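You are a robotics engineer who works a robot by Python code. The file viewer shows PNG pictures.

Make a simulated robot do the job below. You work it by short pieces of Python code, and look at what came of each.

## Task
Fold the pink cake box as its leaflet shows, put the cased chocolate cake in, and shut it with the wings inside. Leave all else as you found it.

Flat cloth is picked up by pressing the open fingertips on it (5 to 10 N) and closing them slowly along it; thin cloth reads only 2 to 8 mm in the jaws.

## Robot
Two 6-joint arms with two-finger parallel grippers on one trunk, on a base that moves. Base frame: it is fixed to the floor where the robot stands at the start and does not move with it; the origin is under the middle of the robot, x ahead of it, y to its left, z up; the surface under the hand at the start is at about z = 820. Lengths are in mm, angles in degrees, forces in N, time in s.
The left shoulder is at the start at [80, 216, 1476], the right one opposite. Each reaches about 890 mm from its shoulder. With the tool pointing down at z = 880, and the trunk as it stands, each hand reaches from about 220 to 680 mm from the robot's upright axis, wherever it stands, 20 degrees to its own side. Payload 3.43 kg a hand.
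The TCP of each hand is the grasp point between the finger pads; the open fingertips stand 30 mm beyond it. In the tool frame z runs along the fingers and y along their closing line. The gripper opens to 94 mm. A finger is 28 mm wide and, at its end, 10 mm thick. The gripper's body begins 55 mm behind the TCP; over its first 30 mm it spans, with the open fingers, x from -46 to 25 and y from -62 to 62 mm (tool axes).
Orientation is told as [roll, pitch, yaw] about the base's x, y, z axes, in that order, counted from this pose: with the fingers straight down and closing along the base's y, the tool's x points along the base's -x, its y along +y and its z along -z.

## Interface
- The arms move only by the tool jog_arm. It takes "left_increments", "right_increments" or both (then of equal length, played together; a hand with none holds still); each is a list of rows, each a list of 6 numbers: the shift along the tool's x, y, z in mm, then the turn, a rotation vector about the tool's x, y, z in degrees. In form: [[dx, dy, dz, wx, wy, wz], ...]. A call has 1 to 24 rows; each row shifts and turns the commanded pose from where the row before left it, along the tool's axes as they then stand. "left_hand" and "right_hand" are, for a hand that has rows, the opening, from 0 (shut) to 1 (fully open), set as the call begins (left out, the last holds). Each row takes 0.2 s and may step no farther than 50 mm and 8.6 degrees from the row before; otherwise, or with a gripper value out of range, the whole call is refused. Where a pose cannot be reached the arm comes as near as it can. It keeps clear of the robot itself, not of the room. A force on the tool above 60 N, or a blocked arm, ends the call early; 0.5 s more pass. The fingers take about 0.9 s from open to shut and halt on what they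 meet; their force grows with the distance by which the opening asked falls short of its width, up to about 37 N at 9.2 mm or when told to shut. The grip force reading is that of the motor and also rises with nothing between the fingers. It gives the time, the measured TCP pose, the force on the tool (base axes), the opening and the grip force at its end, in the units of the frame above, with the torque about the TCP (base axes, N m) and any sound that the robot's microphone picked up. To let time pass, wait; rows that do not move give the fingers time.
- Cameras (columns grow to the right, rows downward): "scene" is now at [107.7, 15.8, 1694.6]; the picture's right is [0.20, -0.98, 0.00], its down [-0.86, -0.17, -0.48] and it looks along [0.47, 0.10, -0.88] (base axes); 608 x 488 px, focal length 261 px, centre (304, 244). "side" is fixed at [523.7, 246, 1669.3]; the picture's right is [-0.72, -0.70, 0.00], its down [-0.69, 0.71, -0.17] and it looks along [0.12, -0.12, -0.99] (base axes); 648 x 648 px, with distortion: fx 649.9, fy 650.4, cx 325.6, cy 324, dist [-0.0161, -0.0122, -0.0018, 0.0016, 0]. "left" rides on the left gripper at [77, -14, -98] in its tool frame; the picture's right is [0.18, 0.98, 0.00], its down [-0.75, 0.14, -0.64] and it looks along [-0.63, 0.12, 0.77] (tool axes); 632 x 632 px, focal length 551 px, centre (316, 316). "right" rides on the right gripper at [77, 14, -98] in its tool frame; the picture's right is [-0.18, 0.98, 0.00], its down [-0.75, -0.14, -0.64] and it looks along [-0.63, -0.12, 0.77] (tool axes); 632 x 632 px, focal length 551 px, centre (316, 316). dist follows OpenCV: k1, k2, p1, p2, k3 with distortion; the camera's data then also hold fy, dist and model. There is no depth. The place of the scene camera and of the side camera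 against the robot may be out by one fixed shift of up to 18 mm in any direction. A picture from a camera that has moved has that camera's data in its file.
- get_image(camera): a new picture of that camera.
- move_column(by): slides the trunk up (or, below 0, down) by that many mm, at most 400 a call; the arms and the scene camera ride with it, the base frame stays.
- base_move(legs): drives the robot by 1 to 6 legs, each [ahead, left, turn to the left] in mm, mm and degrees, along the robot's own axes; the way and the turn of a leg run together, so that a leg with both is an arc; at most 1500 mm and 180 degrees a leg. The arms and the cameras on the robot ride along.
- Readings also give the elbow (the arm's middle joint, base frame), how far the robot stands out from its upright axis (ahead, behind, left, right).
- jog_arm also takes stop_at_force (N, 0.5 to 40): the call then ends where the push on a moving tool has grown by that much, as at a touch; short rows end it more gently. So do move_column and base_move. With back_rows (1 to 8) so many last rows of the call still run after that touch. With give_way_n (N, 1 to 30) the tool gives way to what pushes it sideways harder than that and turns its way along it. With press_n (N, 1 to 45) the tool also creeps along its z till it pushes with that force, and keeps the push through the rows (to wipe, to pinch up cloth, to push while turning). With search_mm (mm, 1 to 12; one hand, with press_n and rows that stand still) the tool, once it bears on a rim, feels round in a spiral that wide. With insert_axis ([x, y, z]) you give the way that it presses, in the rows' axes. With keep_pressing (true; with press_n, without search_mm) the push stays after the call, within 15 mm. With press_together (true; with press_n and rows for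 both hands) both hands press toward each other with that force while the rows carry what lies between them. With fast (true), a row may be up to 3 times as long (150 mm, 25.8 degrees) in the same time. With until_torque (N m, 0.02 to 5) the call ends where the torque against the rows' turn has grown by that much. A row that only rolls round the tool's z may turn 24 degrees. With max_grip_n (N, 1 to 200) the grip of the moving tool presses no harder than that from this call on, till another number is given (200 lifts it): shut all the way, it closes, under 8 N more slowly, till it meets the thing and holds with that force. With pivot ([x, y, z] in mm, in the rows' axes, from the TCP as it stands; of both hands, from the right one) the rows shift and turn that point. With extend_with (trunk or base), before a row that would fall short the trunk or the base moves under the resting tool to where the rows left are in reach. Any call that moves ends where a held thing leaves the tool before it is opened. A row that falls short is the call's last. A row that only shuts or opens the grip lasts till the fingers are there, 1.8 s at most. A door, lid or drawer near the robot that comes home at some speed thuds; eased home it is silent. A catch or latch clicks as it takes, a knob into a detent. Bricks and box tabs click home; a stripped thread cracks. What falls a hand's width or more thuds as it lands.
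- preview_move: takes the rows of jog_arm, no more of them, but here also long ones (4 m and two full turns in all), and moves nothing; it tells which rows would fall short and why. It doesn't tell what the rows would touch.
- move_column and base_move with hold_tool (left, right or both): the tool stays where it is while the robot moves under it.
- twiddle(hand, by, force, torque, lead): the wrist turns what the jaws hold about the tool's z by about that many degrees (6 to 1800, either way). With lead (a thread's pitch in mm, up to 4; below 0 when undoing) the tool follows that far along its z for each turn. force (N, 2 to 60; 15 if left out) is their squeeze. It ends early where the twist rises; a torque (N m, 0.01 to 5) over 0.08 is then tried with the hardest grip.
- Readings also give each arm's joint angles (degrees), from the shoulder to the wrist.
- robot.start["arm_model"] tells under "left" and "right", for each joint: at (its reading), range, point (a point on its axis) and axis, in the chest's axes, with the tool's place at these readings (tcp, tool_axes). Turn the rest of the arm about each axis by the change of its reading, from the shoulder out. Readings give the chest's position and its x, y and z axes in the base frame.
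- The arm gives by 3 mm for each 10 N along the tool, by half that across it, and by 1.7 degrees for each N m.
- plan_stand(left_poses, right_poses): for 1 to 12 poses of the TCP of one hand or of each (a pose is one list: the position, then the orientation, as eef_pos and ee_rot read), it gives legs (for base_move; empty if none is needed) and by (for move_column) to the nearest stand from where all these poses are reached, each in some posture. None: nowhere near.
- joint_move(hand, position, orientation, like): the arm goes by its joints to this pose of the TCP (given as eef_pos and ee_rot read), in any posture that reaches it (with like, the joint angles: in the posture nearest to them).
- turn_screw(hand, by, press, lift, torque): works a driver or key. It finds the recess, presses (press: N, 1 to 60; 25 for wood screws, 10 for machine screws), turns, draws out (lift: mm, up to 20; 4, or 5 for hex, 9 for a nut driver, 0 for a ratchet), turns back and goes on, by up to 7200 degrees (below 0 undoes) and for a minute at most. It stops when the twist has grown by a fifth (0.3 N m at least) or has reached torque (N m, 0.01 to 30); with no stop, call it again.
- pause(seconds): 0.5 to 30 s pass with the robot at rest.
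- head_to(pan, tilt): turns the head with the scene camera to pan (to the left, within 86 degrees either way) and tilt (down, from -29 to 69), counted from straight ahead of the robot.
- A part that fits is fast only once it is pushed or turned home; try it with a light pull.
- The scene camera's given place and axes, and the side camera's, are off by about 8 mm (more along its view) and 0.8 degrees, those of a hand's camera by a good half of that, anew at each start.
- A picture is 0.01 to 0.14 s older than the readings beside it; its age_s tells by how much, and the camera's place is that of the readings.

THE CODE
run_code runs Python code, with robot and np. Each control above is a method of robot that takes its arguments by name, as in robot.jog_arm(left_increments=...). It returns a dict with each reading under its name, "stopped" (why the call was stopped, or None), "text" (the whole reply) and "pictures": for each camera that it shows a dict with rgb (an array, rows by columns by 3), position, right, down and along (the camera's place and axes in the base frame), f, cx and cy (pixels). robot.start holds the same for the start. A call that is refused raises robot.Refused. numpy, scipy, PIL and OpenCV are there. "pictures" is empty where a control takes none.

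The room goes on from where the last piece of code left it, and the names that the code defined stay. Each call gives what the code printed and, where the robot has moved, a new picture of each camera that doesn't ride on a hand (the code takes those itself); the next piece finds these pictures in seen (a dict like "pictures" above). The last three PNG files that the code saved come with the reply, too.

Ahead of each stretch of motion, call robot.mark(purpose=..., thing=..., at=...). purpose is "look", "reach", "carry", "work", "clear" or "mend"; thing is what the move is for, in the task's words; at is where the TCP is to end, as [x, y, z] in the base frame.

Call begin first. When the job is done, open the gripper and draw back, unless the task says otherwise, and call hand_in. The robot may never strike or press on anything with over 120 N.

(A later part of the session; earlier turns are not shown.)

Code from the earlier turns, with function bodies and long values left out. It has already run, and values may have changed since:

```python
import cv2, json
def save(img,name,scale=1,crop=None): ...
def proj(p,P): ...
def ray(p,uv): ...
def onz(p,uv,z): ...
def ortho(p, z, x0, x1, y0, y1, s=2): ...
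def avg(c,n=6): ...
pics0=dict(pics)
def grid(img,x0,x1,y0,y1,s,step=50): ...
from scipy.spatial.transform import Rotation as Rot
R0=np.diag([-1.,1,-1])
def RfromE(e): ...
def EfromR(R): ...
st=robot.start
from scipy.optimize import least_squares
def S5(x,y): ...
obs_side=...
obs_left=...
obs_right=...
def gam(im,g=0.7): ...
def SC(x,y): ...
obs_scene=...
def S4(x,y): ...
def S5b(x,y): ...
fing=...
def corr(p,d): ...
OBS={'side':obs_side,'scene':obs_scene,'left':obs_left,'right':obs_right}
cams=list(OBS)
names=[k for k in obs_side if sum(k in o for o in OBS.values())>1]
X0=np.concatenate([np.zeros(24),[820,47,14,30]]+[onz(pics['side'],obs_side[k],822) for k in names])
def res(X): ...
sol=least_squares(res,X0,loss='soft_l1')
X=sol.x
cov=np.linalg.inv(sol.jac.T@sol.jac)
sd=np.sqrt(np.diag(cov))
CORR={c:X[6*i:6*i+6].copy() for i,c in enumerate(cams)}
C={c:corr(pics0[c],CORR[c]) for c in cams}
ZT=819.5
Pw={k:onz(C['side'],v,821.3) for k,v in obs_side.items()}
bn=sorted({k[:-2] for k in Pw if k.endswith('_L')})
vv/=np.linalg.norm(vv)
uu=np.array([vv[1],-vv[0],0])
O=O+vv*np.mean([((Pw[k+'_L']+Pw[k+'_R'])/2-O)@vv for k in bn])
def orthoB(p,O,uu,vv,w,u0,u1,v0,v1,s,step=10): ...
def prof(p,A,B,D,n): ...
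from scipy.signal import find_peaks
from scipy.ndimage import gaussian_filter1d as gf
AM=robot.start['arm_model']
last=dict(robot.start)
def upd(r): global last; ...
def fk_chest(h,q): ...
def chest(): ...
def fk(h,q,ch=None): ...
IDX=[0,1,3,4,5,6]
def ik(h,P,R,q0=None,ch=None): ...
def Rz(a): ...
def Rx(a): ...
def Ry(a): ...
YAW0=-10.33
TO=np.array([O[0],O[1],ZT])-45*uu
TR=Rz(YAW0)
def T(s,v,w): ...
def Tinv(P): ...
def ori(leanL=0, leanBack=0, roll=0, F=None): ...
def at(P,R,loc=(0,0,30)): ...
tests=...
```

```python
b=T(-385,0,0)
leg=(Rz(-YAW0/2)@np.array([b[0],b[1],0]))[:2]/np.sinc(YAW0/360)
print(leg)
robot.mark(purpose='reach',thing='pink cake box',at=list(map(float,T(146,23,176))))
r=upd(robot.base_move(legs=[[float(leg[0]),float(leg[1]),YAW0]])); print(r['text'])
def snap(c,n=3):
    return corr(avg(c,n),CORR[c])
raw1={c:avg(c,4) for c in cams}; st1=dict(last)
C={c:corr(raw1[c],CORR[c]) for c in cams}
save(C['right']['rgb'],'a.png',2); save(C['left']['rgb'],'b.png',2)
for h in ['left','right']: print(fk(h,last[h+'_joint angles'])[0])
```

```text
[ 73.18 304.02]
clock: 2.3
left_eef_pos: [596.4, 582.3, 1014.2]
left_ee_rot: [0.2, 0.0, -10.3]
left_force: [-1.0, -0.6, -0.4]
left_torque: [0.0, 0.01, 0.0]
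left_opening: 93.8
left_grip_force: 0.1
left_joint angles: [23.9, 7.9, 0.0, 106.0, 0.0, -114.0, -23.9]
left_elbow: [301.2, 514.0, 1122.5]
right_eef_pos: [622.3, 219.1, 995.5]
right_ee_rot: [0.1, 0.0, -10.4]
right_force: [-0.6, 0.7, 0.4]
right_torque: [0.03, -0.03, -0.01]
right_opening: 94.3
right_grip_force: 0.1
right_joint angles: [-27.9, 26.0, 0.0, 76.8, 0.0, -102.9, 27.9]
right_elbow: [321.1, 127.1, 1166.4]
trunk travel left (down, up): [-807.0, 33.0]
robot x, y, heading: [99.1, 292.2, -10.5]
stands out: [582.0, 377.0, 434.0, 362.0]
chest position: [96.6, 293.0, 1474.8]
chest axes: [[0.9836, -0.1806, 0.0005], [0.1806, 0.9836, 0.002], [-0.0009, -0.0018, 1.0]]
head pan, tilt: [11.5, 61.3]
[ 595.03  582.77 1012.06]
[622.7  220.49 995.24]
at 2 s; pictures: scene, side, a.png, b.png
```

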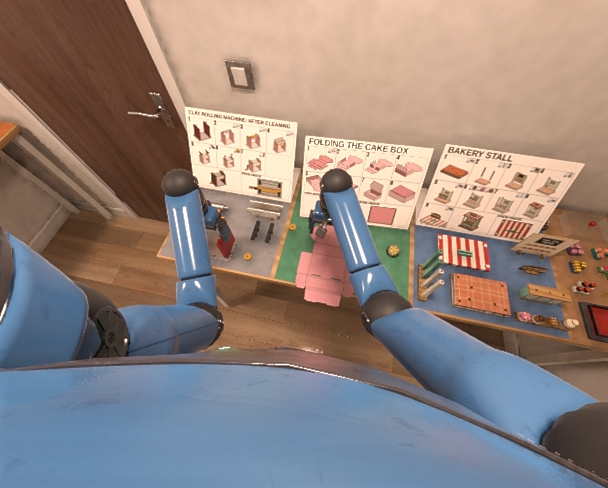

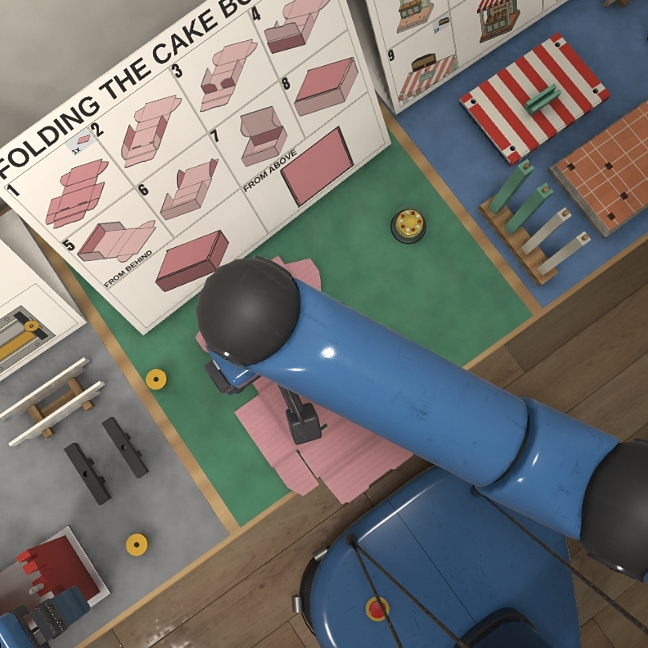

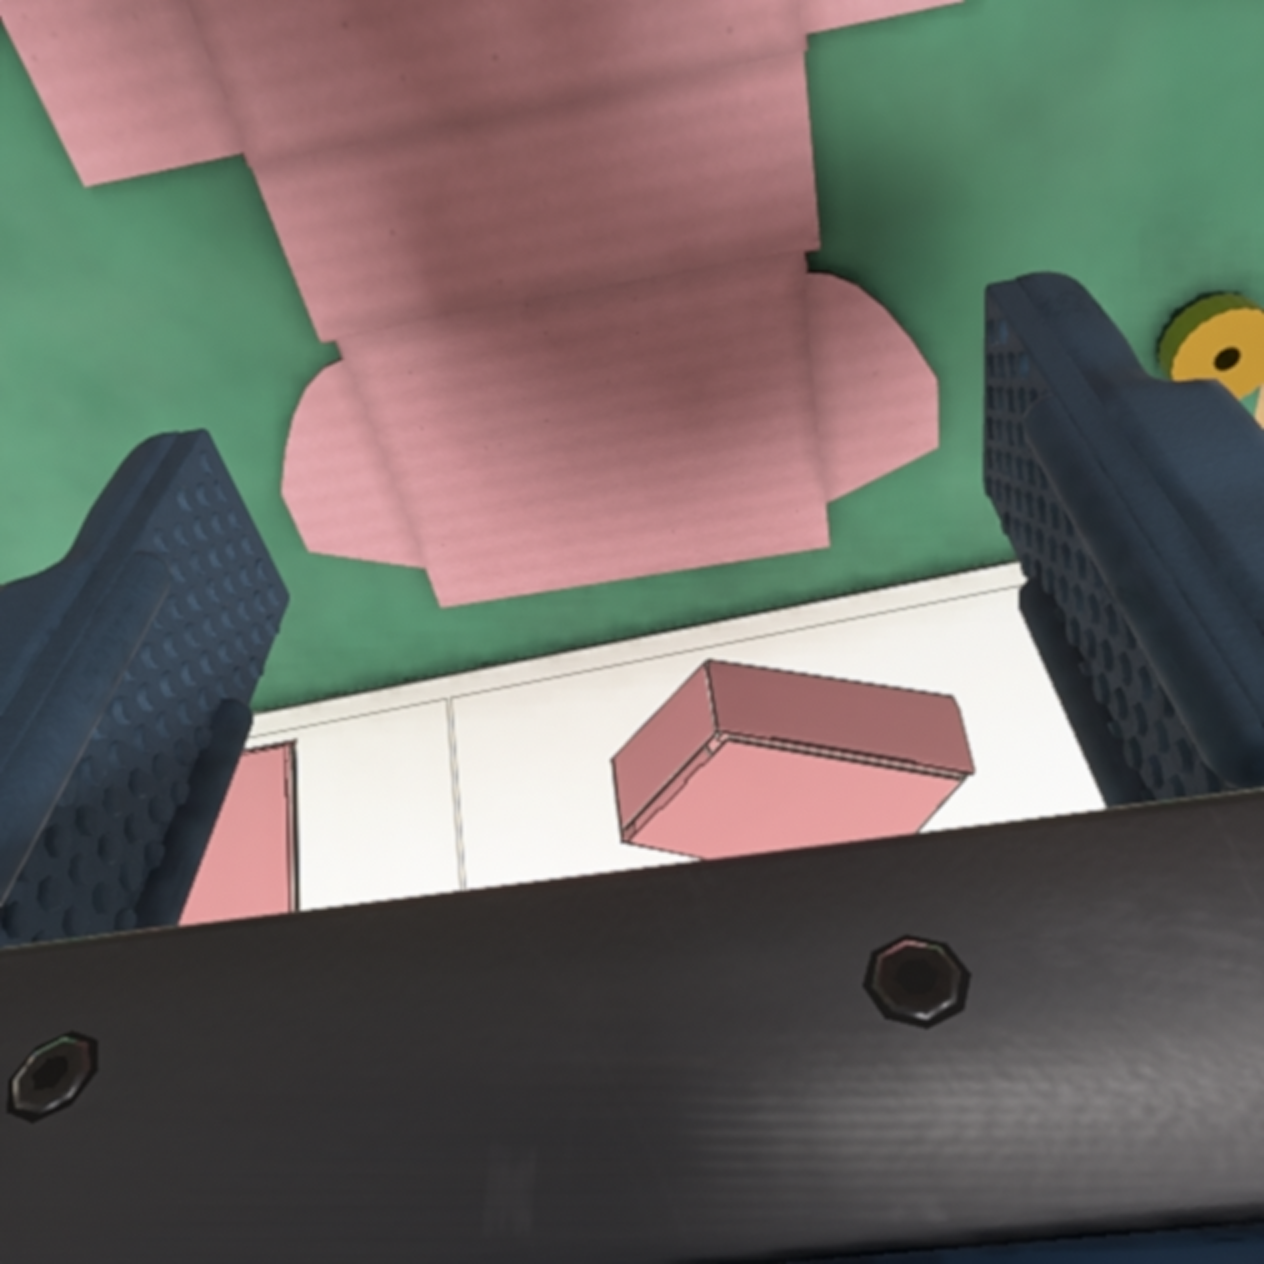

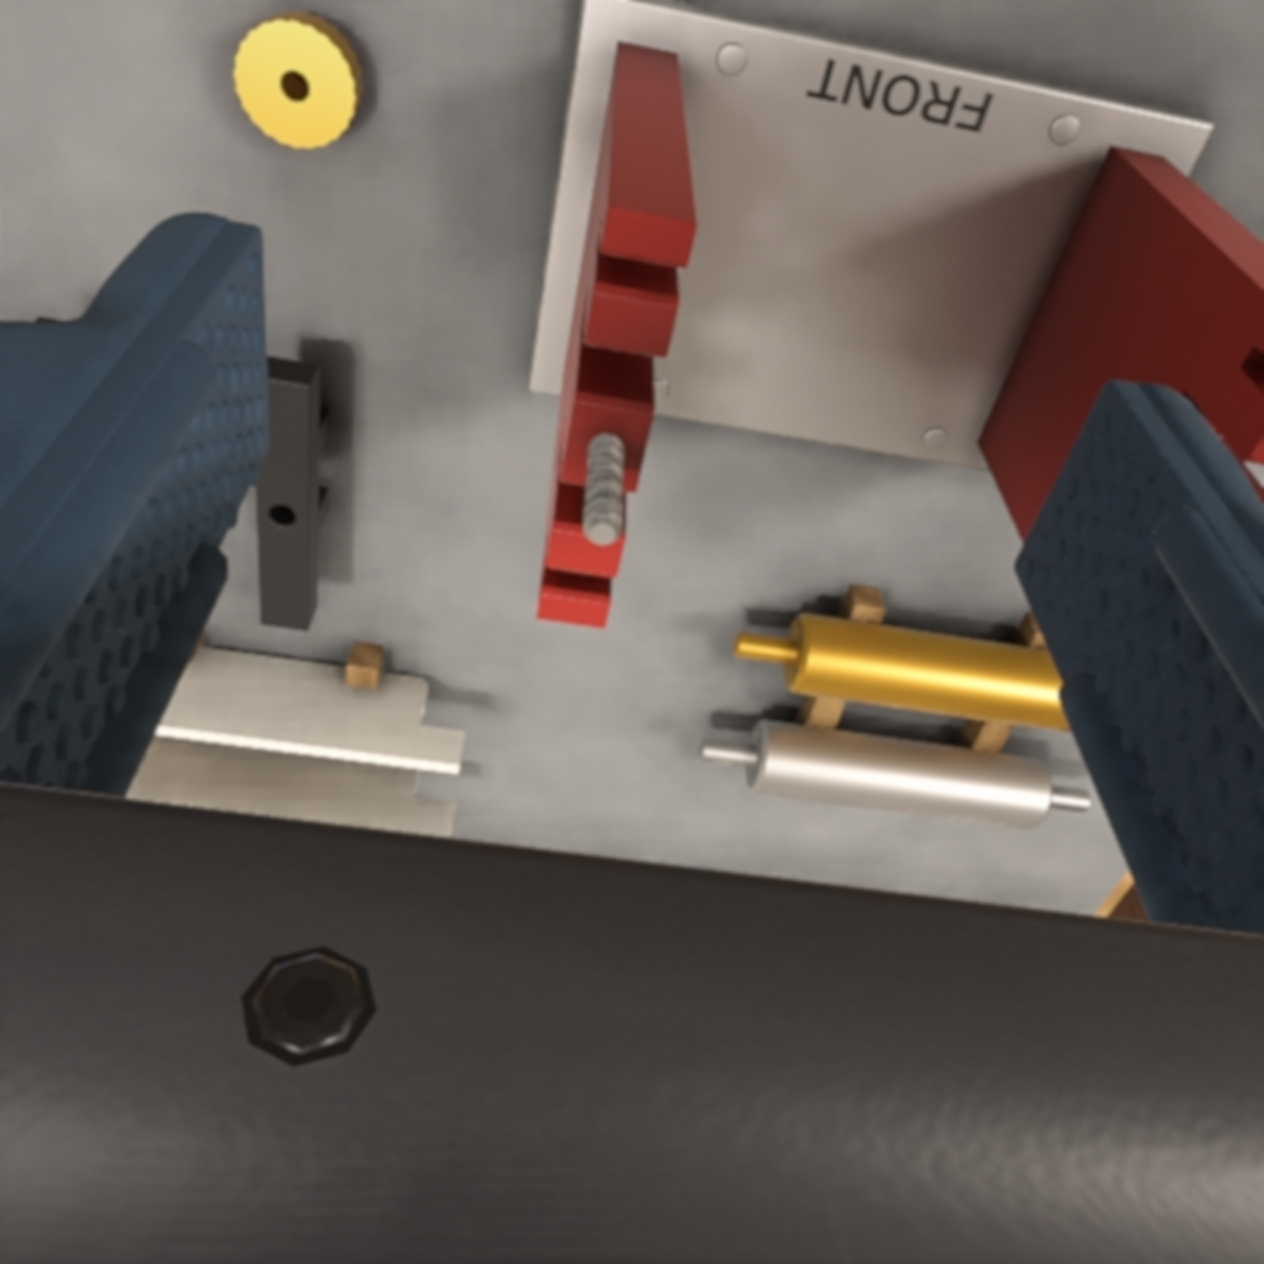

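```python
H2=lambda d:{k:(v[0]/2,v[1]/2) for k,v in d.items()}
obs_r1=H2({'sideback_R':(85,187),'junc_R':(244,153),'backtop_R':(322,343),'wrootnear_R':(343,359),'wtipnear_R':(282,494),'wtipfar_R':(309,551),'wrootfar_R':(426,568),'lidfar_R':(441,607),'lidfar_L':(830,546),'wrootfar_L':(827,503),'wtipfar_L':(939,446),'wtipnear_L':(937,379),'wrootnear_L':(807,272),'backtop_L':(820,249),'junc_L':(806,35),'wheelA':(1227,358)})
obs_l1=H2({'wheelB':(294,86),'platec':(529,390)})
VIEWS=[('side',pics0['side'],obs_side),('scene',pics0['scene'],obs_scene),('left',pics0['left'],obs_left),('right',pics0['right'],obs_right),('right',raw1['right'],obs_r1),('left',raw1['left'],obs_l1)]
def BA(zprior=(820,4),show=True):
    names=[k for k in obs_side if sum(k in v[2] for v in VIEWS)>1]; nv=len(VIEWS)
    X0=np.concatenate([np.concatenate([CORR[c] for c in cams]),[820,47,14,30],np.zeros(6*nv)]+[onz(C['side'],obs_side[k],822) for k in names]); o=28+6*nv
    def res(X):
        r=[]; PP=dict(zip(names,X[o:].reshape(-1,3))); cr={c:X[6*i:6*i+6] for i,c in enumerate(cams)}
        for i,c in enumerate(cams): r+=list(cr[c]/(np.array([9,9,12,.5,.5,.5]) if i<2 else np.array([4,4,9,.3,.3,.3])))
        zt,g,w,tz=X[24:28]; r+=[(zt-zprior[0])/zprior[1],(g-47)/1,(w-14)/.7,(tz-30)/.5]
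        for j,(c,p,ob) in enumerate(VIEWS):
            dv=X[28+6*j:34+6*j]; r+=list(dv/np.array([.8,.8,.8,.1,.1,.1])); q=corr(corr(p,cr[c]),dv)
            ks=[k for k in ob if k in PP]
            r+=list(((proj(q,np.array([PP[k] for k in ks]))-np.array([ob[k] for k in ks]))/(0.35 if c in('side','scene') else .7)).ravel())
        for k,P in PP.items():
            if k.startswith('T_'): r.append((P[2]-zt)/.2)
            if k[-2:] in('_L','_R'): r.append((P[2]-zt-1.7)/(.5 if k.startswith('junc') else 2))
        for h in fing:
            P,R,_=fk(h,st[h+'_joint angles'],(np.array(st['chest position']),np.array(st['chest axes']).T)) if h not in _fc else _fc[h]
            _fc[h]=(P,R,0); j=2 if h=='left' else 3
            q=corr(corr(pics0[h],cr[h]),X[28+6*j:34+6*j])
            for (sx,sy),uv in fing[h].items(): r+=list((proj(q,P+R@np.array([sx*w,sy*g,tz]))-uv)/1.5)
        return np.array(r)
    _fc={}
    sol=least_squares(res,X0,loss='soft_l1',max_nfev=25); X=sol.x
    sd=np.sqrt(np.diag(np.linalg.inv(sol.jac.T@sol.jac)))
    print(sol.cost,len(sol.fun)); print(X[:24].reshape(4,6)); print(X[24:28],sd[24:28])
    PP=dict(zip(names,X[o:].reshape(-1,3)))
    if show:
        for k in names: print(k,Tinv(PP[k]))
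    return {c:X[6*i:6*i+6].copy() for i,c in enumerate(cams)},PP,X[24]
cr2,PP,zt2=BA()
```

```text
75.43860549855441 306
[[-1.06  2.35  9.8   0.06  0.15 -0.22]
 [ 1.15 10.06  6.4  -0.8  -0.19 -0.32]
 [-5.63  2.52 16.45 -0.09  0.21  0.03]
 [ 4.28  1.72  8.18  0.6   0.06  0.47]]
[818.51  48.19  13.62  30.18] [2.93 0.99 0.34 0.54]
lidfar_R [268.32 -59.77  -0.25]
lidfar_L [267.74  59.9    1.4 ]
wrootfar_R [253.42 -60.12  -0.79]
wtipfar_R [240.53 -91.99  -0.26]
wtipnear_R [220.06 -92.05  -0.23]
wrootnear_R [183.96 -60.36   0.56]
backtop_R [178.43 -64.11   0.8 ]
junc_R [130.71 -65.06   0.48]
sideback_R [ 130.39 -104.05    1.38]
earc1_R [ -6.07 -92.52   0.47]
innerend_R [-42.82 -58.42   0.27]
innerend_L [-42.59  59.04   1.09]
fronttop_L [ 1.24 65.87  1.24]
eartip_L [-5.93 67.84  1.41]
earc1_L [-5.97 92.66  1.55]
earc0_L [ 14.56 102.49  -0.25]
sidefront_L [ 45.14 104.42   1.09]
sideback_L [130.95 104.55   1.64]
junc_L [131.08  65.31   0.9 ]
backtop_L [178.18  64.45   1.96]
wrootnear_L [183.8   60.89   0.61]
wtipnear_L [219.93  92.17   0.4 ]
wtipfar_L [240.26  92.34   0.81]
wrootfar_L [253.22  60.26   0.49]
T_matFL [  8.25 178.6   -0.99]
T_grayFR [  8.36 194.9   -1.  ]
wheelA [222.41 162.24  10.53]
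wheelB [ 65.7  292.75   9.66]
leafBL [281.36 145.19   2.29]
platec [133.53 350.77   5.75]
leafBR [ 309.7  -278.1    -2.87]
leafin [ 313.91 -268.57    2.98]
pinkc [ 311.15 -214.45    8.41]
leaf2 [ 341.42 -309.     -4.32]
ch1 [ 202.76 -214.82   12.83]
ch2 [ 191.39 -223.11   12.47]
ch3 [ 195.78 -237.18   12.13]
ch4 [ 210.04 -237.15   12.36]
ch5 [ 214.45 -223.34   12.89]
at 2 s; pictures: none, as the robot has not moved
```

```python
for k,v in obs_r1.items():
    z=821.3 if k!='wheelA' else 832
    print(k,Tinv(onz(C['right'],v,z))-Tinv(onz(C['side'],obs_side[k],z)))
for k,z in [('wheelB',833),('platec',825)]:
    print(k,Tinv(onz(C['left'],obs_l1[k],z))-Tinv(onz(C['side'],obs_side[k],z)))
for h in ['left','right']:
    for s_,p in [(st,pics0[h]),(st1,raw1[h])]:
        P=np.array(s_[h+'_eef_pos']); R=RfromE(s_[h+'_ee_rot'])
        P2,R2,_=fk(h,s_[h+'_joint angles'],(np.array(s_['chest position']),np.array(s_['chest axes']).T))
        print(h,R.T@(p['position']-P),R2.T@(p['position']-P2),R.T@p['along']*100,R.T@p['right']*100)
print(raw1['side']['position'],raw1['scene']['position'])
```

```text
sideback_R [ 2.18 -3.35  0.  ]
junc_R [ 2.1  -2.31  0.  ]
backtop_R [ 2.89 -2.85  0.  ]
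wrootnear_R [ 2.42 -3.02  0.  ]
wtipnear_R [ 2.65 -3.4   0.  ]
wtipfar_R [ 2.95 -3.29  0.  ]
wrootfar_R [ 3.26 -2.86  0.  ]
lidfar_R [ 3.46 -3.36  0.  ]
lidfar_L [ 3.17 -1.65  0.  ]
wrootfar_L [ 2.31 -1.63  0.  ]
wtipfar_L [ 2.16 -1.78  0.  ]
wtipnear_L [ 1.63 -2.09  0.  ]
wrootnear_L [ 2.4  -2.07  0.  ]
backtop_L [ 2.65 -2.44  0.  ]
junc_L [ 1.61 -2.51  0.  ]
wheelA [ 1.67 -1.7   0.  ]
wheelB [ 0.09 -2.22  0.  ]
platec [ 0.64 -0.91  0.  ]
left [ 75.63 -13.3  -98.03] [ 76.3  -13.43 -97.41] [-63.07  11.8   76.7 ] [18.35 98.31 -0.03]
left [ 77.55 -14.77 -96.05] [ 76.17 -15.33 -98.1 ] [-63.11  11.67  76.68] [18.32 98.31  0.12]
right [ 78.6  14.  -97.8] [ 77.55  14.42 -98.1 ] [-62.95 -11.87  76.79] [-18.53  98.27   0.  ]
right [ 77.36  13.42 -98.78] [ 77.57  11.94 -99.  ] [-63.13 -11.79  76.65] [-18.48  98.28  -0.12]
[ 523.7  246.  1669.3] [ 204.8  287.9 1694.8]
at 2 s; pictures: none, as the robot has not moved
```

```python
from scipy.interpolate import CubicSpline, PchipInterpolator
from scipy.spatial.transform import Slerp
WS=TR@np.array([1.5,-2.0,0]); TO=TO+WS
def snap(c,n=3):
    p=corr(avg(c,n),CORR[c])
    if c=='side': p['position']=p['position']+WS
    return p
def meas(h):
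    P=np.array(last[h+'_eef_pos']); R=RfromE(last[h+'_ee_rot']); P2,R2,_=fk(h,last[h+'_joint angles'])
    return (P+P2)/2, Rot.from_matrix(np.stack([R,R2])).mean().as_matrix()
cmd={h:meas(h) for h in ['left','right']}
def tip(h,loc=(0,0,30),m=True):
    P,R=meas(h) if m else cmd[h]; return P+R@np.array(loc,float)
def path(h,keys,n,loc=(0,0,30),ease=(1,1),rw=2.0):
    """keys: [(point of loc, R or None)], from the commanded pose; gives n TCP poses on a smooth path"""
    loc=np.array(loc,float); P,R=cmd[h]; pts=[P+R@loc]; Rs=[R]
    for p,r in keys: pts.append(np.array(p,float)); Rs.append(Rs[-1] if r is None else r)
    pts=np.array(pts); RR=Rot.from_matrix(np.array(Rs))
    d=np.maximum(np.linalg.norm(np.diff(pts,axis=0),axis=1),rw*np.degrees((RR[1:]*RR[:-1].inv()).magnitude()))+1e-6
    s=np.r_[0,np.cumsum(d)]; t=(np.arange(n)+.5)/n
    v=np.ones(n)
    if ease[0]: v=np.minimum(v,.15+t/.25)
    if ease[1]: v=np.minimum(v,.15+(1-t)/.25)
    ss=np.clip(np.cumsum(v)/v.sum()*s[-1],0,s[-1])
    pp=PchipInterpolator(s,np.array([Tinv(p) for p in pts]))(ss); rr=Slerp(s,RR)(ss).as_matrix()
    return [(T(*p)-r@loc,r) for p,r in zip(pp,rr)]
def rows(h,poses):
    P,R=cmd[h]; out=[]
    for p,r in poses:
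        out.append([round(float(x),3) for x in np.r_[R.T@(p-P),Rot.from_matrix(R.T@r).as_rotvec(degrees=True)]]); P,R=p,r
    return out
LOG=[]
def report(r):
    print('t',r['clock'],'stopped:',r['stopped'])
    for h in ['left','right']:
        print(' ',h,'tip',Tinv(tip(h)),'err',TR.T@(tip(h)-tip(h,m=False)),'F',TR.T@np.array(r[h+'_force']),'M',TR.T@np.array(r[h+'_torque']),'open',r[h+'_opening'],r[h+'_grip_force'])
    for l in r['text'].split('\n'):
        if not l.startswith(('clock','left_e','right_e','left_f','right_f','left_t','right_t','left_o','right_o','left_g','right_g','left_j','right_j','robot x','stands out','chest','head pan')) or 'mean' in l: print('  >',l)
def go(left=None,right=None,preview=False,**kw):
    a={}
    for h,ps in (('left',left),('right',right)):
        if ps is not None: a[h+'_increments']=rows(h,ps)
    if preview:
        for k,v in a.items(): v=np.array(v); print(k,len(v),'max',np.linalg.norm(v[:,:3],axis=1).max().round(1),np.linalg.norm(v[:,3:],axis=1).max().round(1))
        print(robot.preview_move(**a)['text']); return
    r=upd(robot.jog_arm(**a,**kw))
    for h,ps in (('left',left),('right',right)):
        if ps is not None: cmd[h]=meas(h) if (r['stopped'] or 'press_n' in kw or 'give_way_n' in kw) else ps[-1]
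    LOG.append((dict(cmd),{k:v for k,v in r.items() if k!='pictures'})); report(r); return r
def mark(purpose,thing,poses): robot.mark(purpose=purpose,thing=thing,at=[round(float(x),1) for x in poses[-1][0]])
# hinged model
TH=1.6
def mir(P): return [(u,-v) for u,v in P]
wing=[(138.4,59.8),(140,67),(145,73.5),(153,80),(163,86),(174.8,92),(195,92),(207.6,59.8)]
ear=[(0,68),(0,102.5),(-30,102.5),(-51.4,92.5),(-51.4,68)]; side=[(0,64.3),(85.5,64.3),(85.5,104.5),(0,104.5)]
PAN={'base':(None,None,None,[(-3.25,64.3),(88.75,64.3),(88.75,-64.3),(-3.25,-64.3)]),
'sideL':('base',(0,64.3),(1,0,0),side),'sideR':('base',(0,-64.3),(-1,0,0),mir(side)),
'earL':('sideL',(0,0),(0,1,0),ear),'earR':('sideR',(0,0),(0,1,0),mir(ear)),
'front':('base',(-3.25,0),(0,1,0),[(-3.25,65.5),(-44,65.5),(-44,-65.5),(-3.25,-65.5)]),
'strip':('front',(-43.5,0),(0,1,0),[(-43.5,61.5),(-50.75,61.5),(-50.75,-61.5),(-43.5,-61.5)]),
'inner':('strip',(-50.75,0),(0,1,0),[(-50.75,61.5),(-88.3,58.3),(-88.3,53),(-91.3,50.5),(-91.3,19.5),(-88.3,17.5),(-88.3,-17.5),(-91.3,-19.5),(-91.3,-50.5),(-88.3,-53),(-88.3,-58.3),(-50.75,-61.5)]),
'back':('base',(88.75,0),(0,-1,0),[(88.75,64.5),(132.7,64.5),(132.7,-64.5),(88.75,-64.5)]),
'lid':('back',(132.5,0),(0,-1,0),[(132.5,59.6),(222.5,59.6),(222.5,-59.6),(132.5,-59.6)]),
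'wingL':('lid',(0,59.8),(1,0,0),wing),'wingR':('lid',(0,-59.8),(-1,0,0),mir(wing))}
BOX=dict(s=45.,v=0.,yaw=0.,w=0.,pitch=0.,roll=0.,**{k:0. for k in PAN if k!='base'})
def panT(k,B=None):
    B=B or BOX
    if k=='base': return TR@Rz(B['yaw'])@Ry(B['pitch'])@Rx(B['roll']),T(B['s'],B['v'],B['w']+TH/2)
    par,hp,ax,_=PAN[k]; R,t=panT(par,B); Ri=Rot.from_rotvec(np.array(ax)*B[k],degrees=True).as_matrix(); hp=np.array([*hp,0.])
    return R@Ri,t+R@(hp-Ri@hp)
def bp(k,u,v,w=0,B=None):
    R,t=panT(k,B); return t+R@np.array([u,v,w],float)
def Bx(u,v,w): return bp('base',u,v,w-TH/2)
def Binv(P):
    R,t=panT('base'); return R.T@(np.asarray(P)-t)+np.array([0,0,TH/2])
def overlay(p,s=2,B=None,hands=True,g=0.8,col=(0,255,255)):
    im=cv2.resize(gam(p['rgb'],g),None,fx=s,fy=s,interpolation=cv2.INTER_CUBIC)
    def poly(Q,c):
        Q=np.array(Q)
        if ((Q-p['position'])@p['along']).min()<5: return
        cv2.polylines(im,[np.clip(proj(p,Q)*s,-1e4,1e4).astype(np.int32)],True,c,1,cv2.LINE_AA)
    for k in PAN: poly([bp(k,u,v,0,B) for u,v in PAN[k][3]],col)
    for sg in (1,-1): poly([bp('base',u,sg*v,TH/2,B) for u,v in [(1.5,17),(6.2,17),(6.2,53.5),(1.5,53.5)]],col)
    for v in range(-200,200,20): poly([T(0,v,0),T(0,v+10,0)],(255,255,0))
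    if hands:
        for h in ['left','right']:
            P,R=meas(h); g_=last[h+'_opening']/2
            for sg in (1,-1): poly([P+R@np.array([x,sg*y,30]) for x,y in [(-14,g_),(14,g_),(14,g_+10),(-14,g_+10)]],(255,60,60))
    return im
pr=path('right',[(T(90,0,14),ori())],11)
pl=path('left',[(T(-10,280,150),ori(12)),(T(-24,150,50),ori(40))],11)
go(pl,pr,preview=True)
mark('reach','pink cake box',pr)
r=go(pl,pr,left_hand=0,right_hand=0)
V={c:snap(c) for c in cams}
save(overlay(V['right']),'a.png'); save(overlay(V['left']),'b.png')
```

```text
left_increments 11 max 33.0 5.2
right_increments 11 max 15.8 0.0
left hand would fall short: row 3 (row 3: joint 5 at its end (1 is at the shoulder); short by 31.0 mm and 3.0 degrees; another posture of the arm reaches the last pose; with extend_with the robot looks for a place from which the rows are in reach)
t 3.7 stopped: None
  left tip [ 28.93 348.72 159.7 ] err [ 52.93 198.72 109.7 ] F [ 0.29 -0.46 -0.1 ] M [ 0.03 -0.04  0.02] open 0.1 25.5
  right tip [130.84  18.19 116.64] err [ 40.84  18.19 102.64] F [ 1.06 -0.21 -1.1 ] M [ 0.01 -0.01  0.02] open 0.1 28.5
  > left hand out of reach, approached as far as the arm can: row 3 (row 3: joint 5 at its end (1 is at the shoulder); short by 30.0 mm and 4.0 degrees)
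  > left joints allow a turn about the tool's z of: [150.0, -190.0]
  > right joints allow a turn about the tool's z of: [140.0, -200.0]
  > trunk travel left (down, up): [-807.0, 33.0]
at 4 s; pictures: scene, side, a.png, b.png
```

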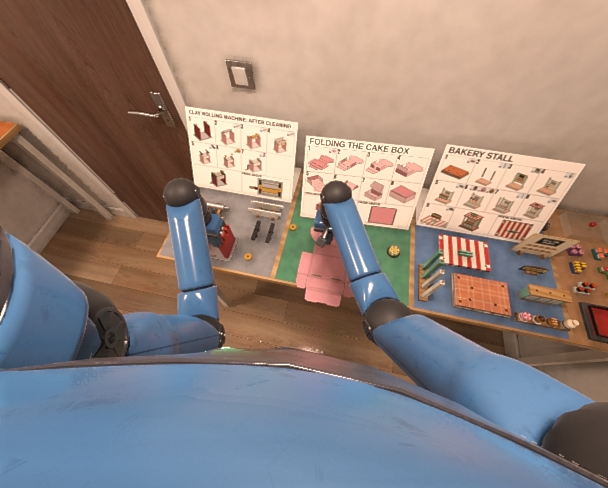

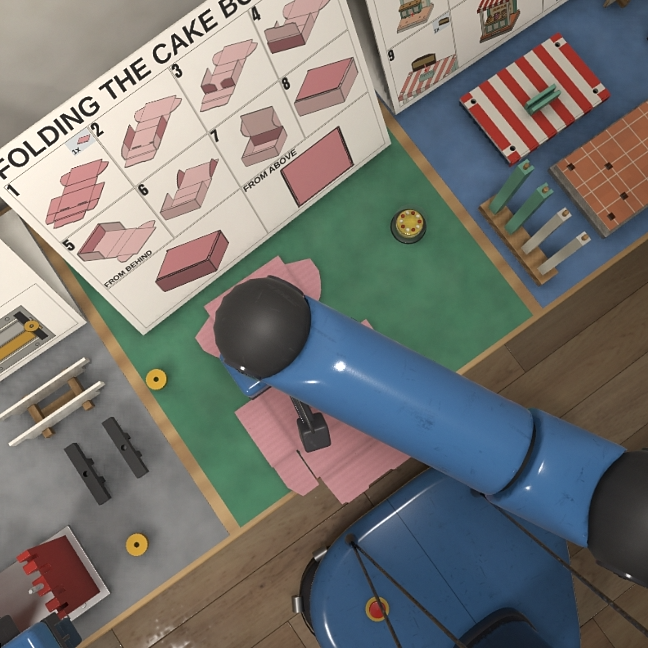

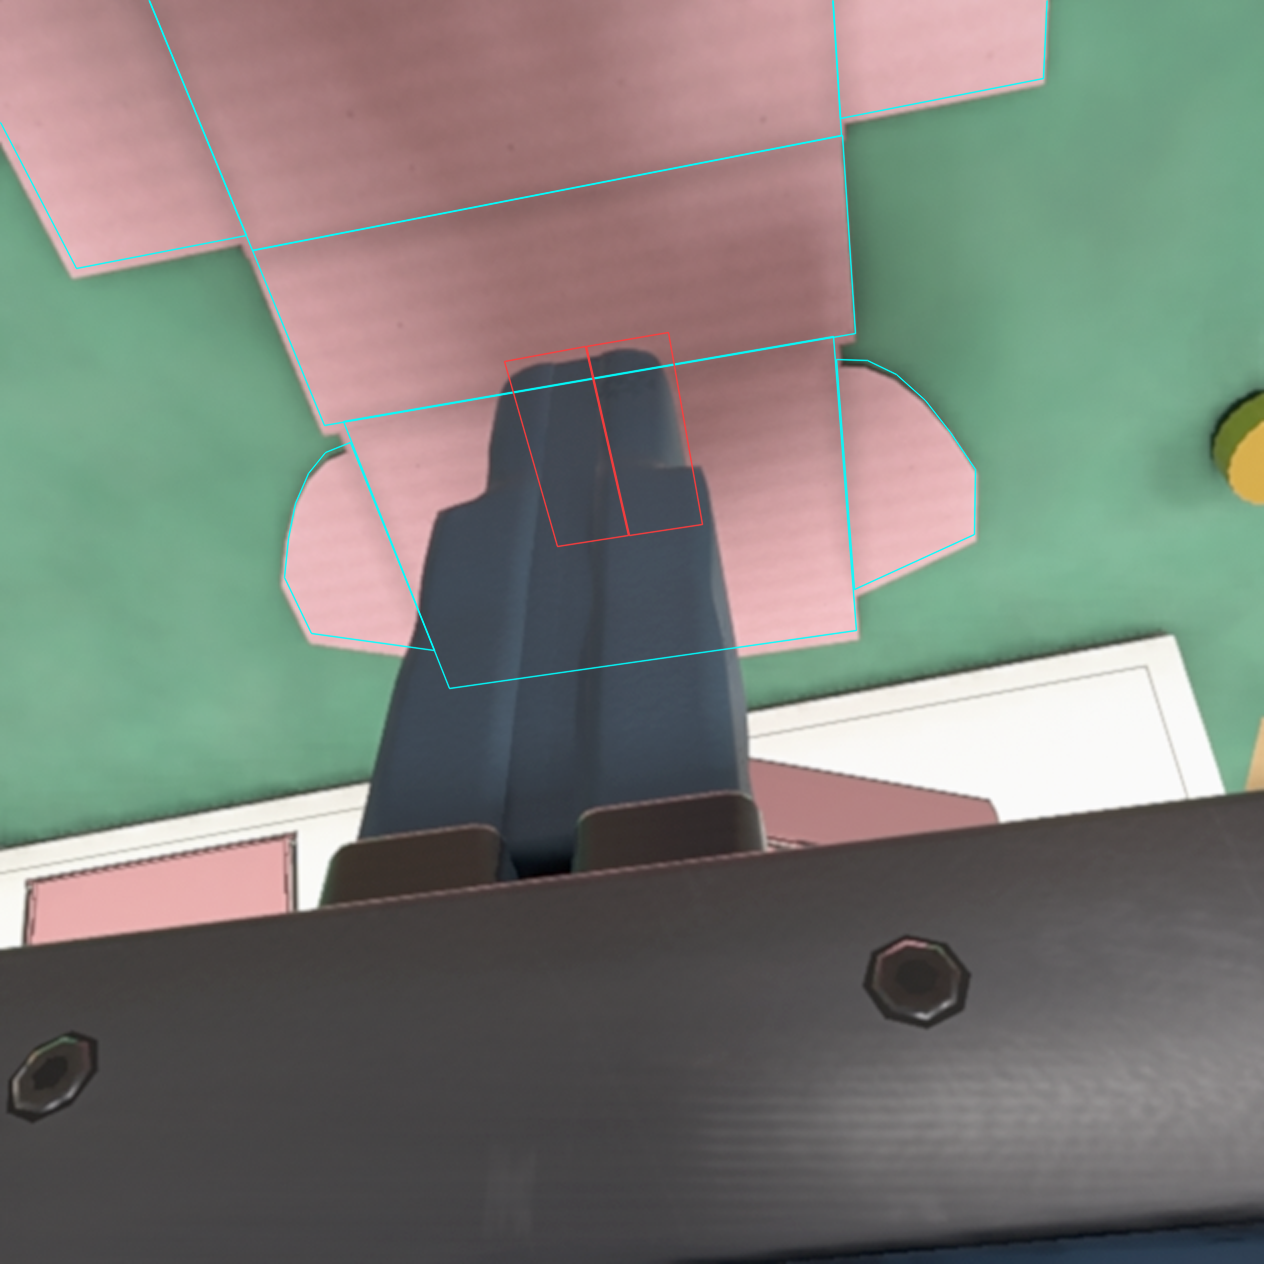

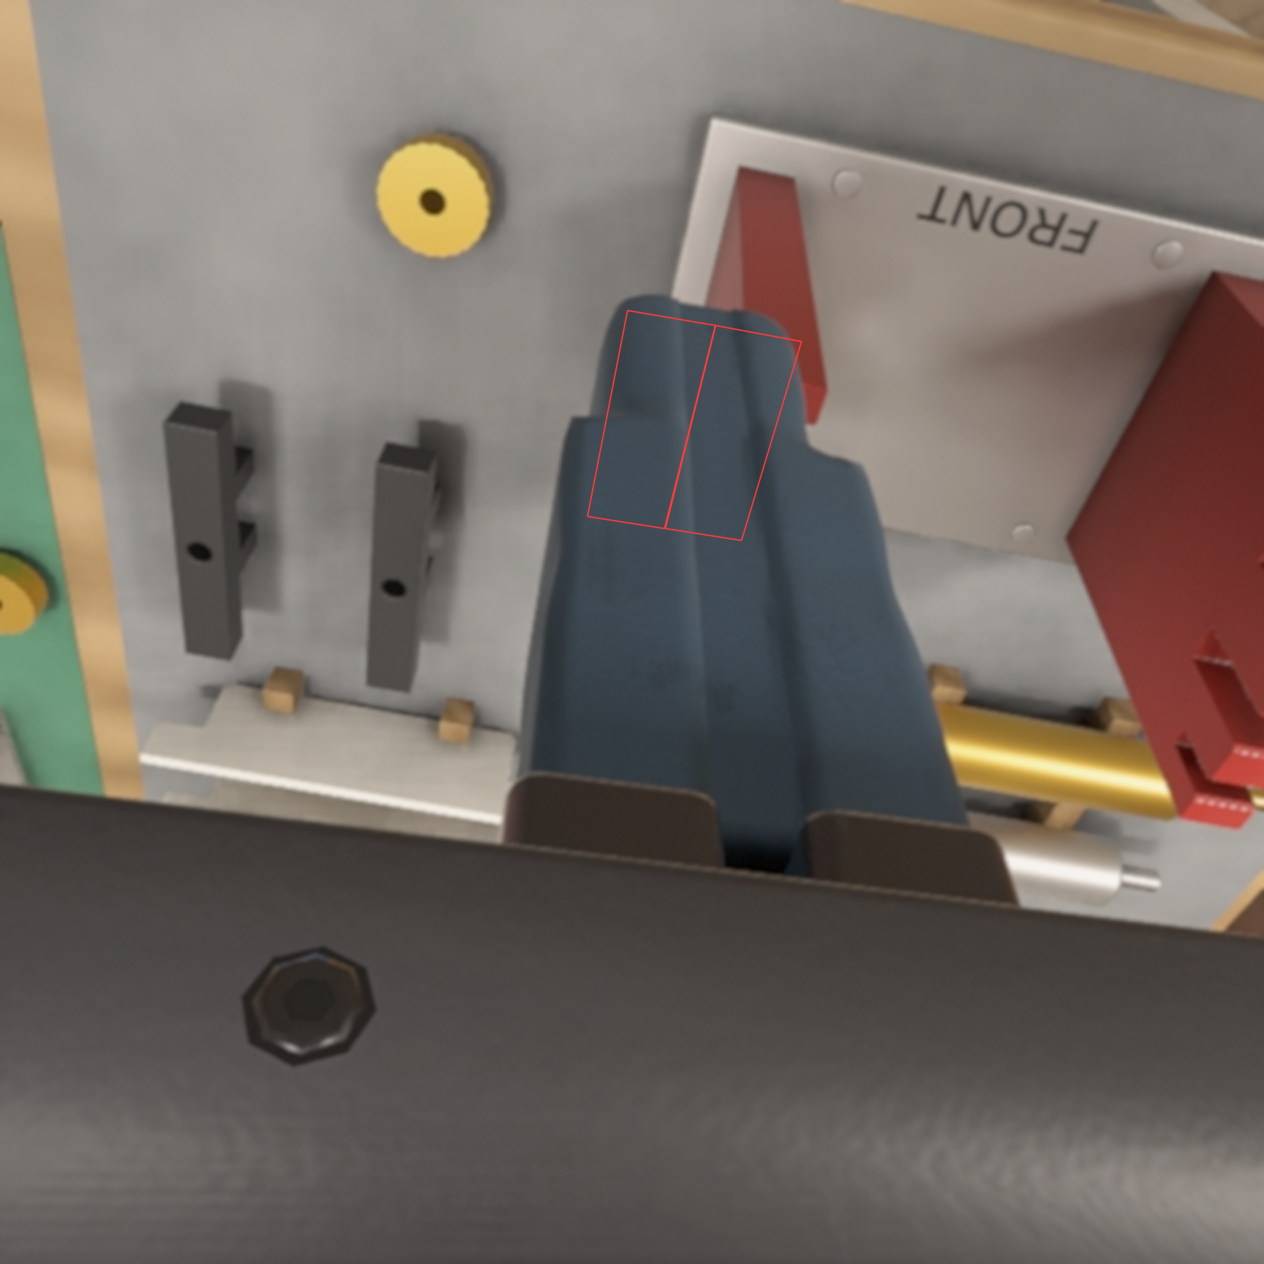

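```python
def go(left=None,right=None,preview=False,**kw):
    a={}
    for h,ps in (('left',left),('right',right)):
        if ps is not None: a[h+'_increments']=rows(h,ps)
    tx=robot.preview_move(**a)['text']
    if preview:
        for k,v in a.items(): v=np.array(v); print(k,len(v),'max',np.linalg.norm(v[:,:3],axis=1).max().round(1),np.linalg.norm(v[:,3:],axis=1).max().round(1))
        print(tx); return
    if 'would fall short' in tx: raise RuntimeError(tx)
    r=upd(robot.jog_arm(**a,**kw))
    for h,ps in (('left',left),('right',right)):
        if ps is not None: cmd[h]=meas(h) if (r['stopped'] or 'press_n' in kw or 'give_way_n' in kw or 'out of reach' in r['text'] or np.linalg.norm(meas(h)[0]-ps[-1][0])>12) else ps[-1]
    LOG.append((dict(cmd),{k:v for k,v in r.items() if k!='pictures'})); report(r); return r
def chk(h,poses,every=1):
    q=None
    for i,(p,r) in enumerate(poses):
        q,e=ik(h,p,r,q)
        if i%every==0 or e>1 or i==len(poses)-1: print(h,i,Tinv(p+r@np.array([0,0,30])).round(),q.round(),round(e,1))
cmd={h:meas(h) for h in ['left','right']}
print(last['left_joint angles'],last['left_ee_rot'])
print(robot.preview_move(left_increments=[[0,0,1,0,0,0]])['text'])
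pr=path('right',[(T(90,0,14),ori())],11)
pl=path('left',[(T(8,305,115),ori(5)),(T(-24,150,45),ori(40))],11)
chk('left',pl); go(pl,pr,preview=True)
```

```text
[23.5, 3.9, 0.0, 110.4, 3.4, -115.2, -22.0] [-3.1, -0.4, -10.2]
every row is in reach
left 0 [ 26. 343. 153.] [  23.    3.    0.  110.    4. -114.  -21.] 0.0
left 1 [ 19. 332. 140.] [  22.    1.    0.  110.    4. -112.  -20.] 0.0
left 2 [ 11. 314. 122.] [  20.   -2.    0.  110.    5. -110.  -19.] 0.0
left 3 [  5. 294. 108.] [  19.   -3.    0.  109.    8. -108.  -17.] 0.0
left 4 [ -2. 274.  94.] [  20.   -5.    0.  107.   13. -106.  -17.] 0.0
left 5 [ -7. 252.  82.] [  20.   -6.    0.  105.   18. -105.  -16.] 0.0
left 6 [-13. 228.  70.] [  20.   -7.    0.  102.   23. -103.  -16.] 0.0
left 7 [-17. 204.  60.] [  19.   -7.    0.   99.   28. -101.  -16.] 0.0
left 8 [-21. 178.  52.] [ 18.  -8.   0.  96.  33. -99. -16.] 0.0
left 9 [-23. 159.  47.] [ 17.  -8.   0.  94.  37. -97. -16.] 0.0
left 10 [-24. 150.  45.] [ 17.  -8.   0.  93.  38. -96. -16.] 0.0
left_increments 11 max 26.1 5.3
right_increments 11 max 12.4 0.0
every row is in reach
at 4 s; pictures: scene, side
```

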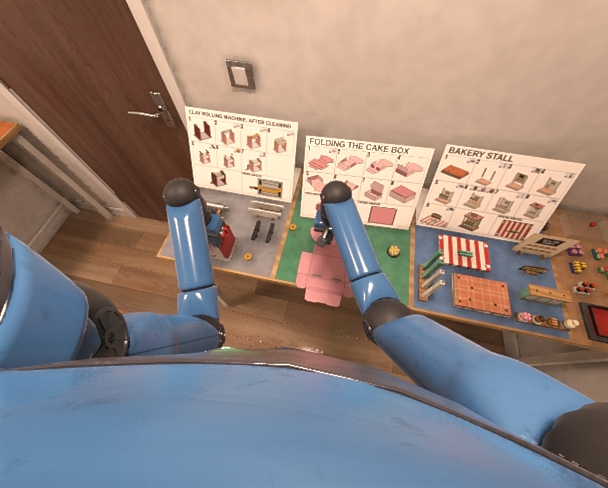

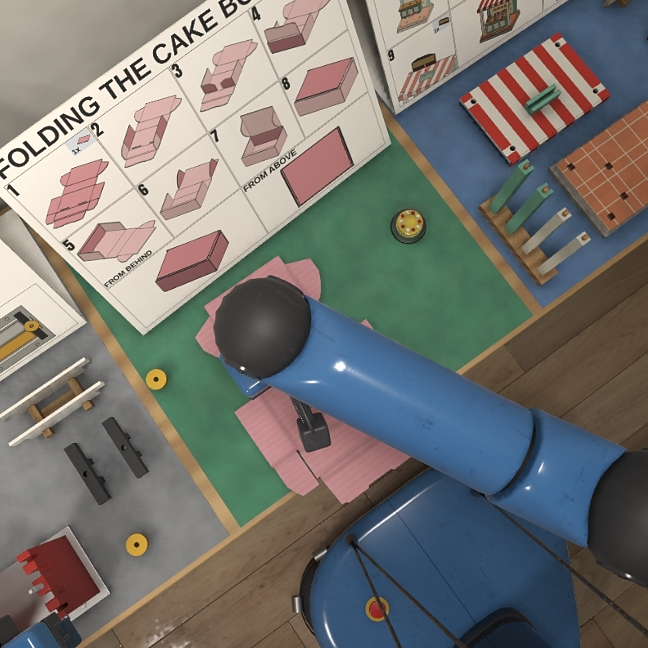

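```python
pr=path('right',[(T(97,0,12),ori())],10)
pl=path('left',[(T(8,305,115),ori(5)),(T(-24,150,45),ori(40))],10)
mark('reach','pink cake box',[at(T(97,0,2),ori())])
r=go(pl,pr)
pr=path('right',[(T(97,0,-8),None)],14,ease=(0,0))
r=go(None,pr,stop_at_force=4)
V={c:snap(c) for c in cams}
save(overlay(V['right']),'a.png'); save(overlay(V['left']),'b.png')
```

```text
t 6.0 stopped: None
  left tip [-24.45 148.67  44.64] err [-0.45 -1.33 -0.36] F [-0.39 -0.07  0.7 ] M [0.03 0.02 0.01] open 0.1 25.6
  right tip [97.39  0.7  12.15] err [0.39 0.7  0.15] F [-0.1  -0.02 -0.9 ] M [ 0.   -0.01 -0.02] open 0.1 28.9
  > left joints allow a turn about the tool's z of: [150.0, -180.0]
  > right joints allow a turn about the tool's z of: [140.0, -200.0]
  > trunk travel left (down, up): [-807.0, 33.0]
t 8.2 stopped: stopped in row 8 (right hand): the force on the tool changed by as much as was asked; the commanded pose now lies on the row's line, as far along as the tool got
  left tip [-24.2  148.43  44.77] err [-0.2  -1.57 -0.23] F [-0.11 -0.53  0.5 ] M [-0.01 -0.01  0.02] open 0.1 25.5
  right tip [97.7  -0.61  3.54] err [0. 0. 0.] F [ 1.66 -0.2   1.4 ] M [ 0.01 -0.06  0.02] open 0.1 28.4
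  > right joints allow a turn about the tool's z of: [140.0, -200.0]
  > trunk travel left (down, up): [-807.0, 33.0]
  > stopped in row 8 (right hand): the force on the tool changed by as much as was asked; the commanded pose now lies on the row's line, as far along as the tool got
at 8 s; pictures: scene, side, a.png, b.png
```

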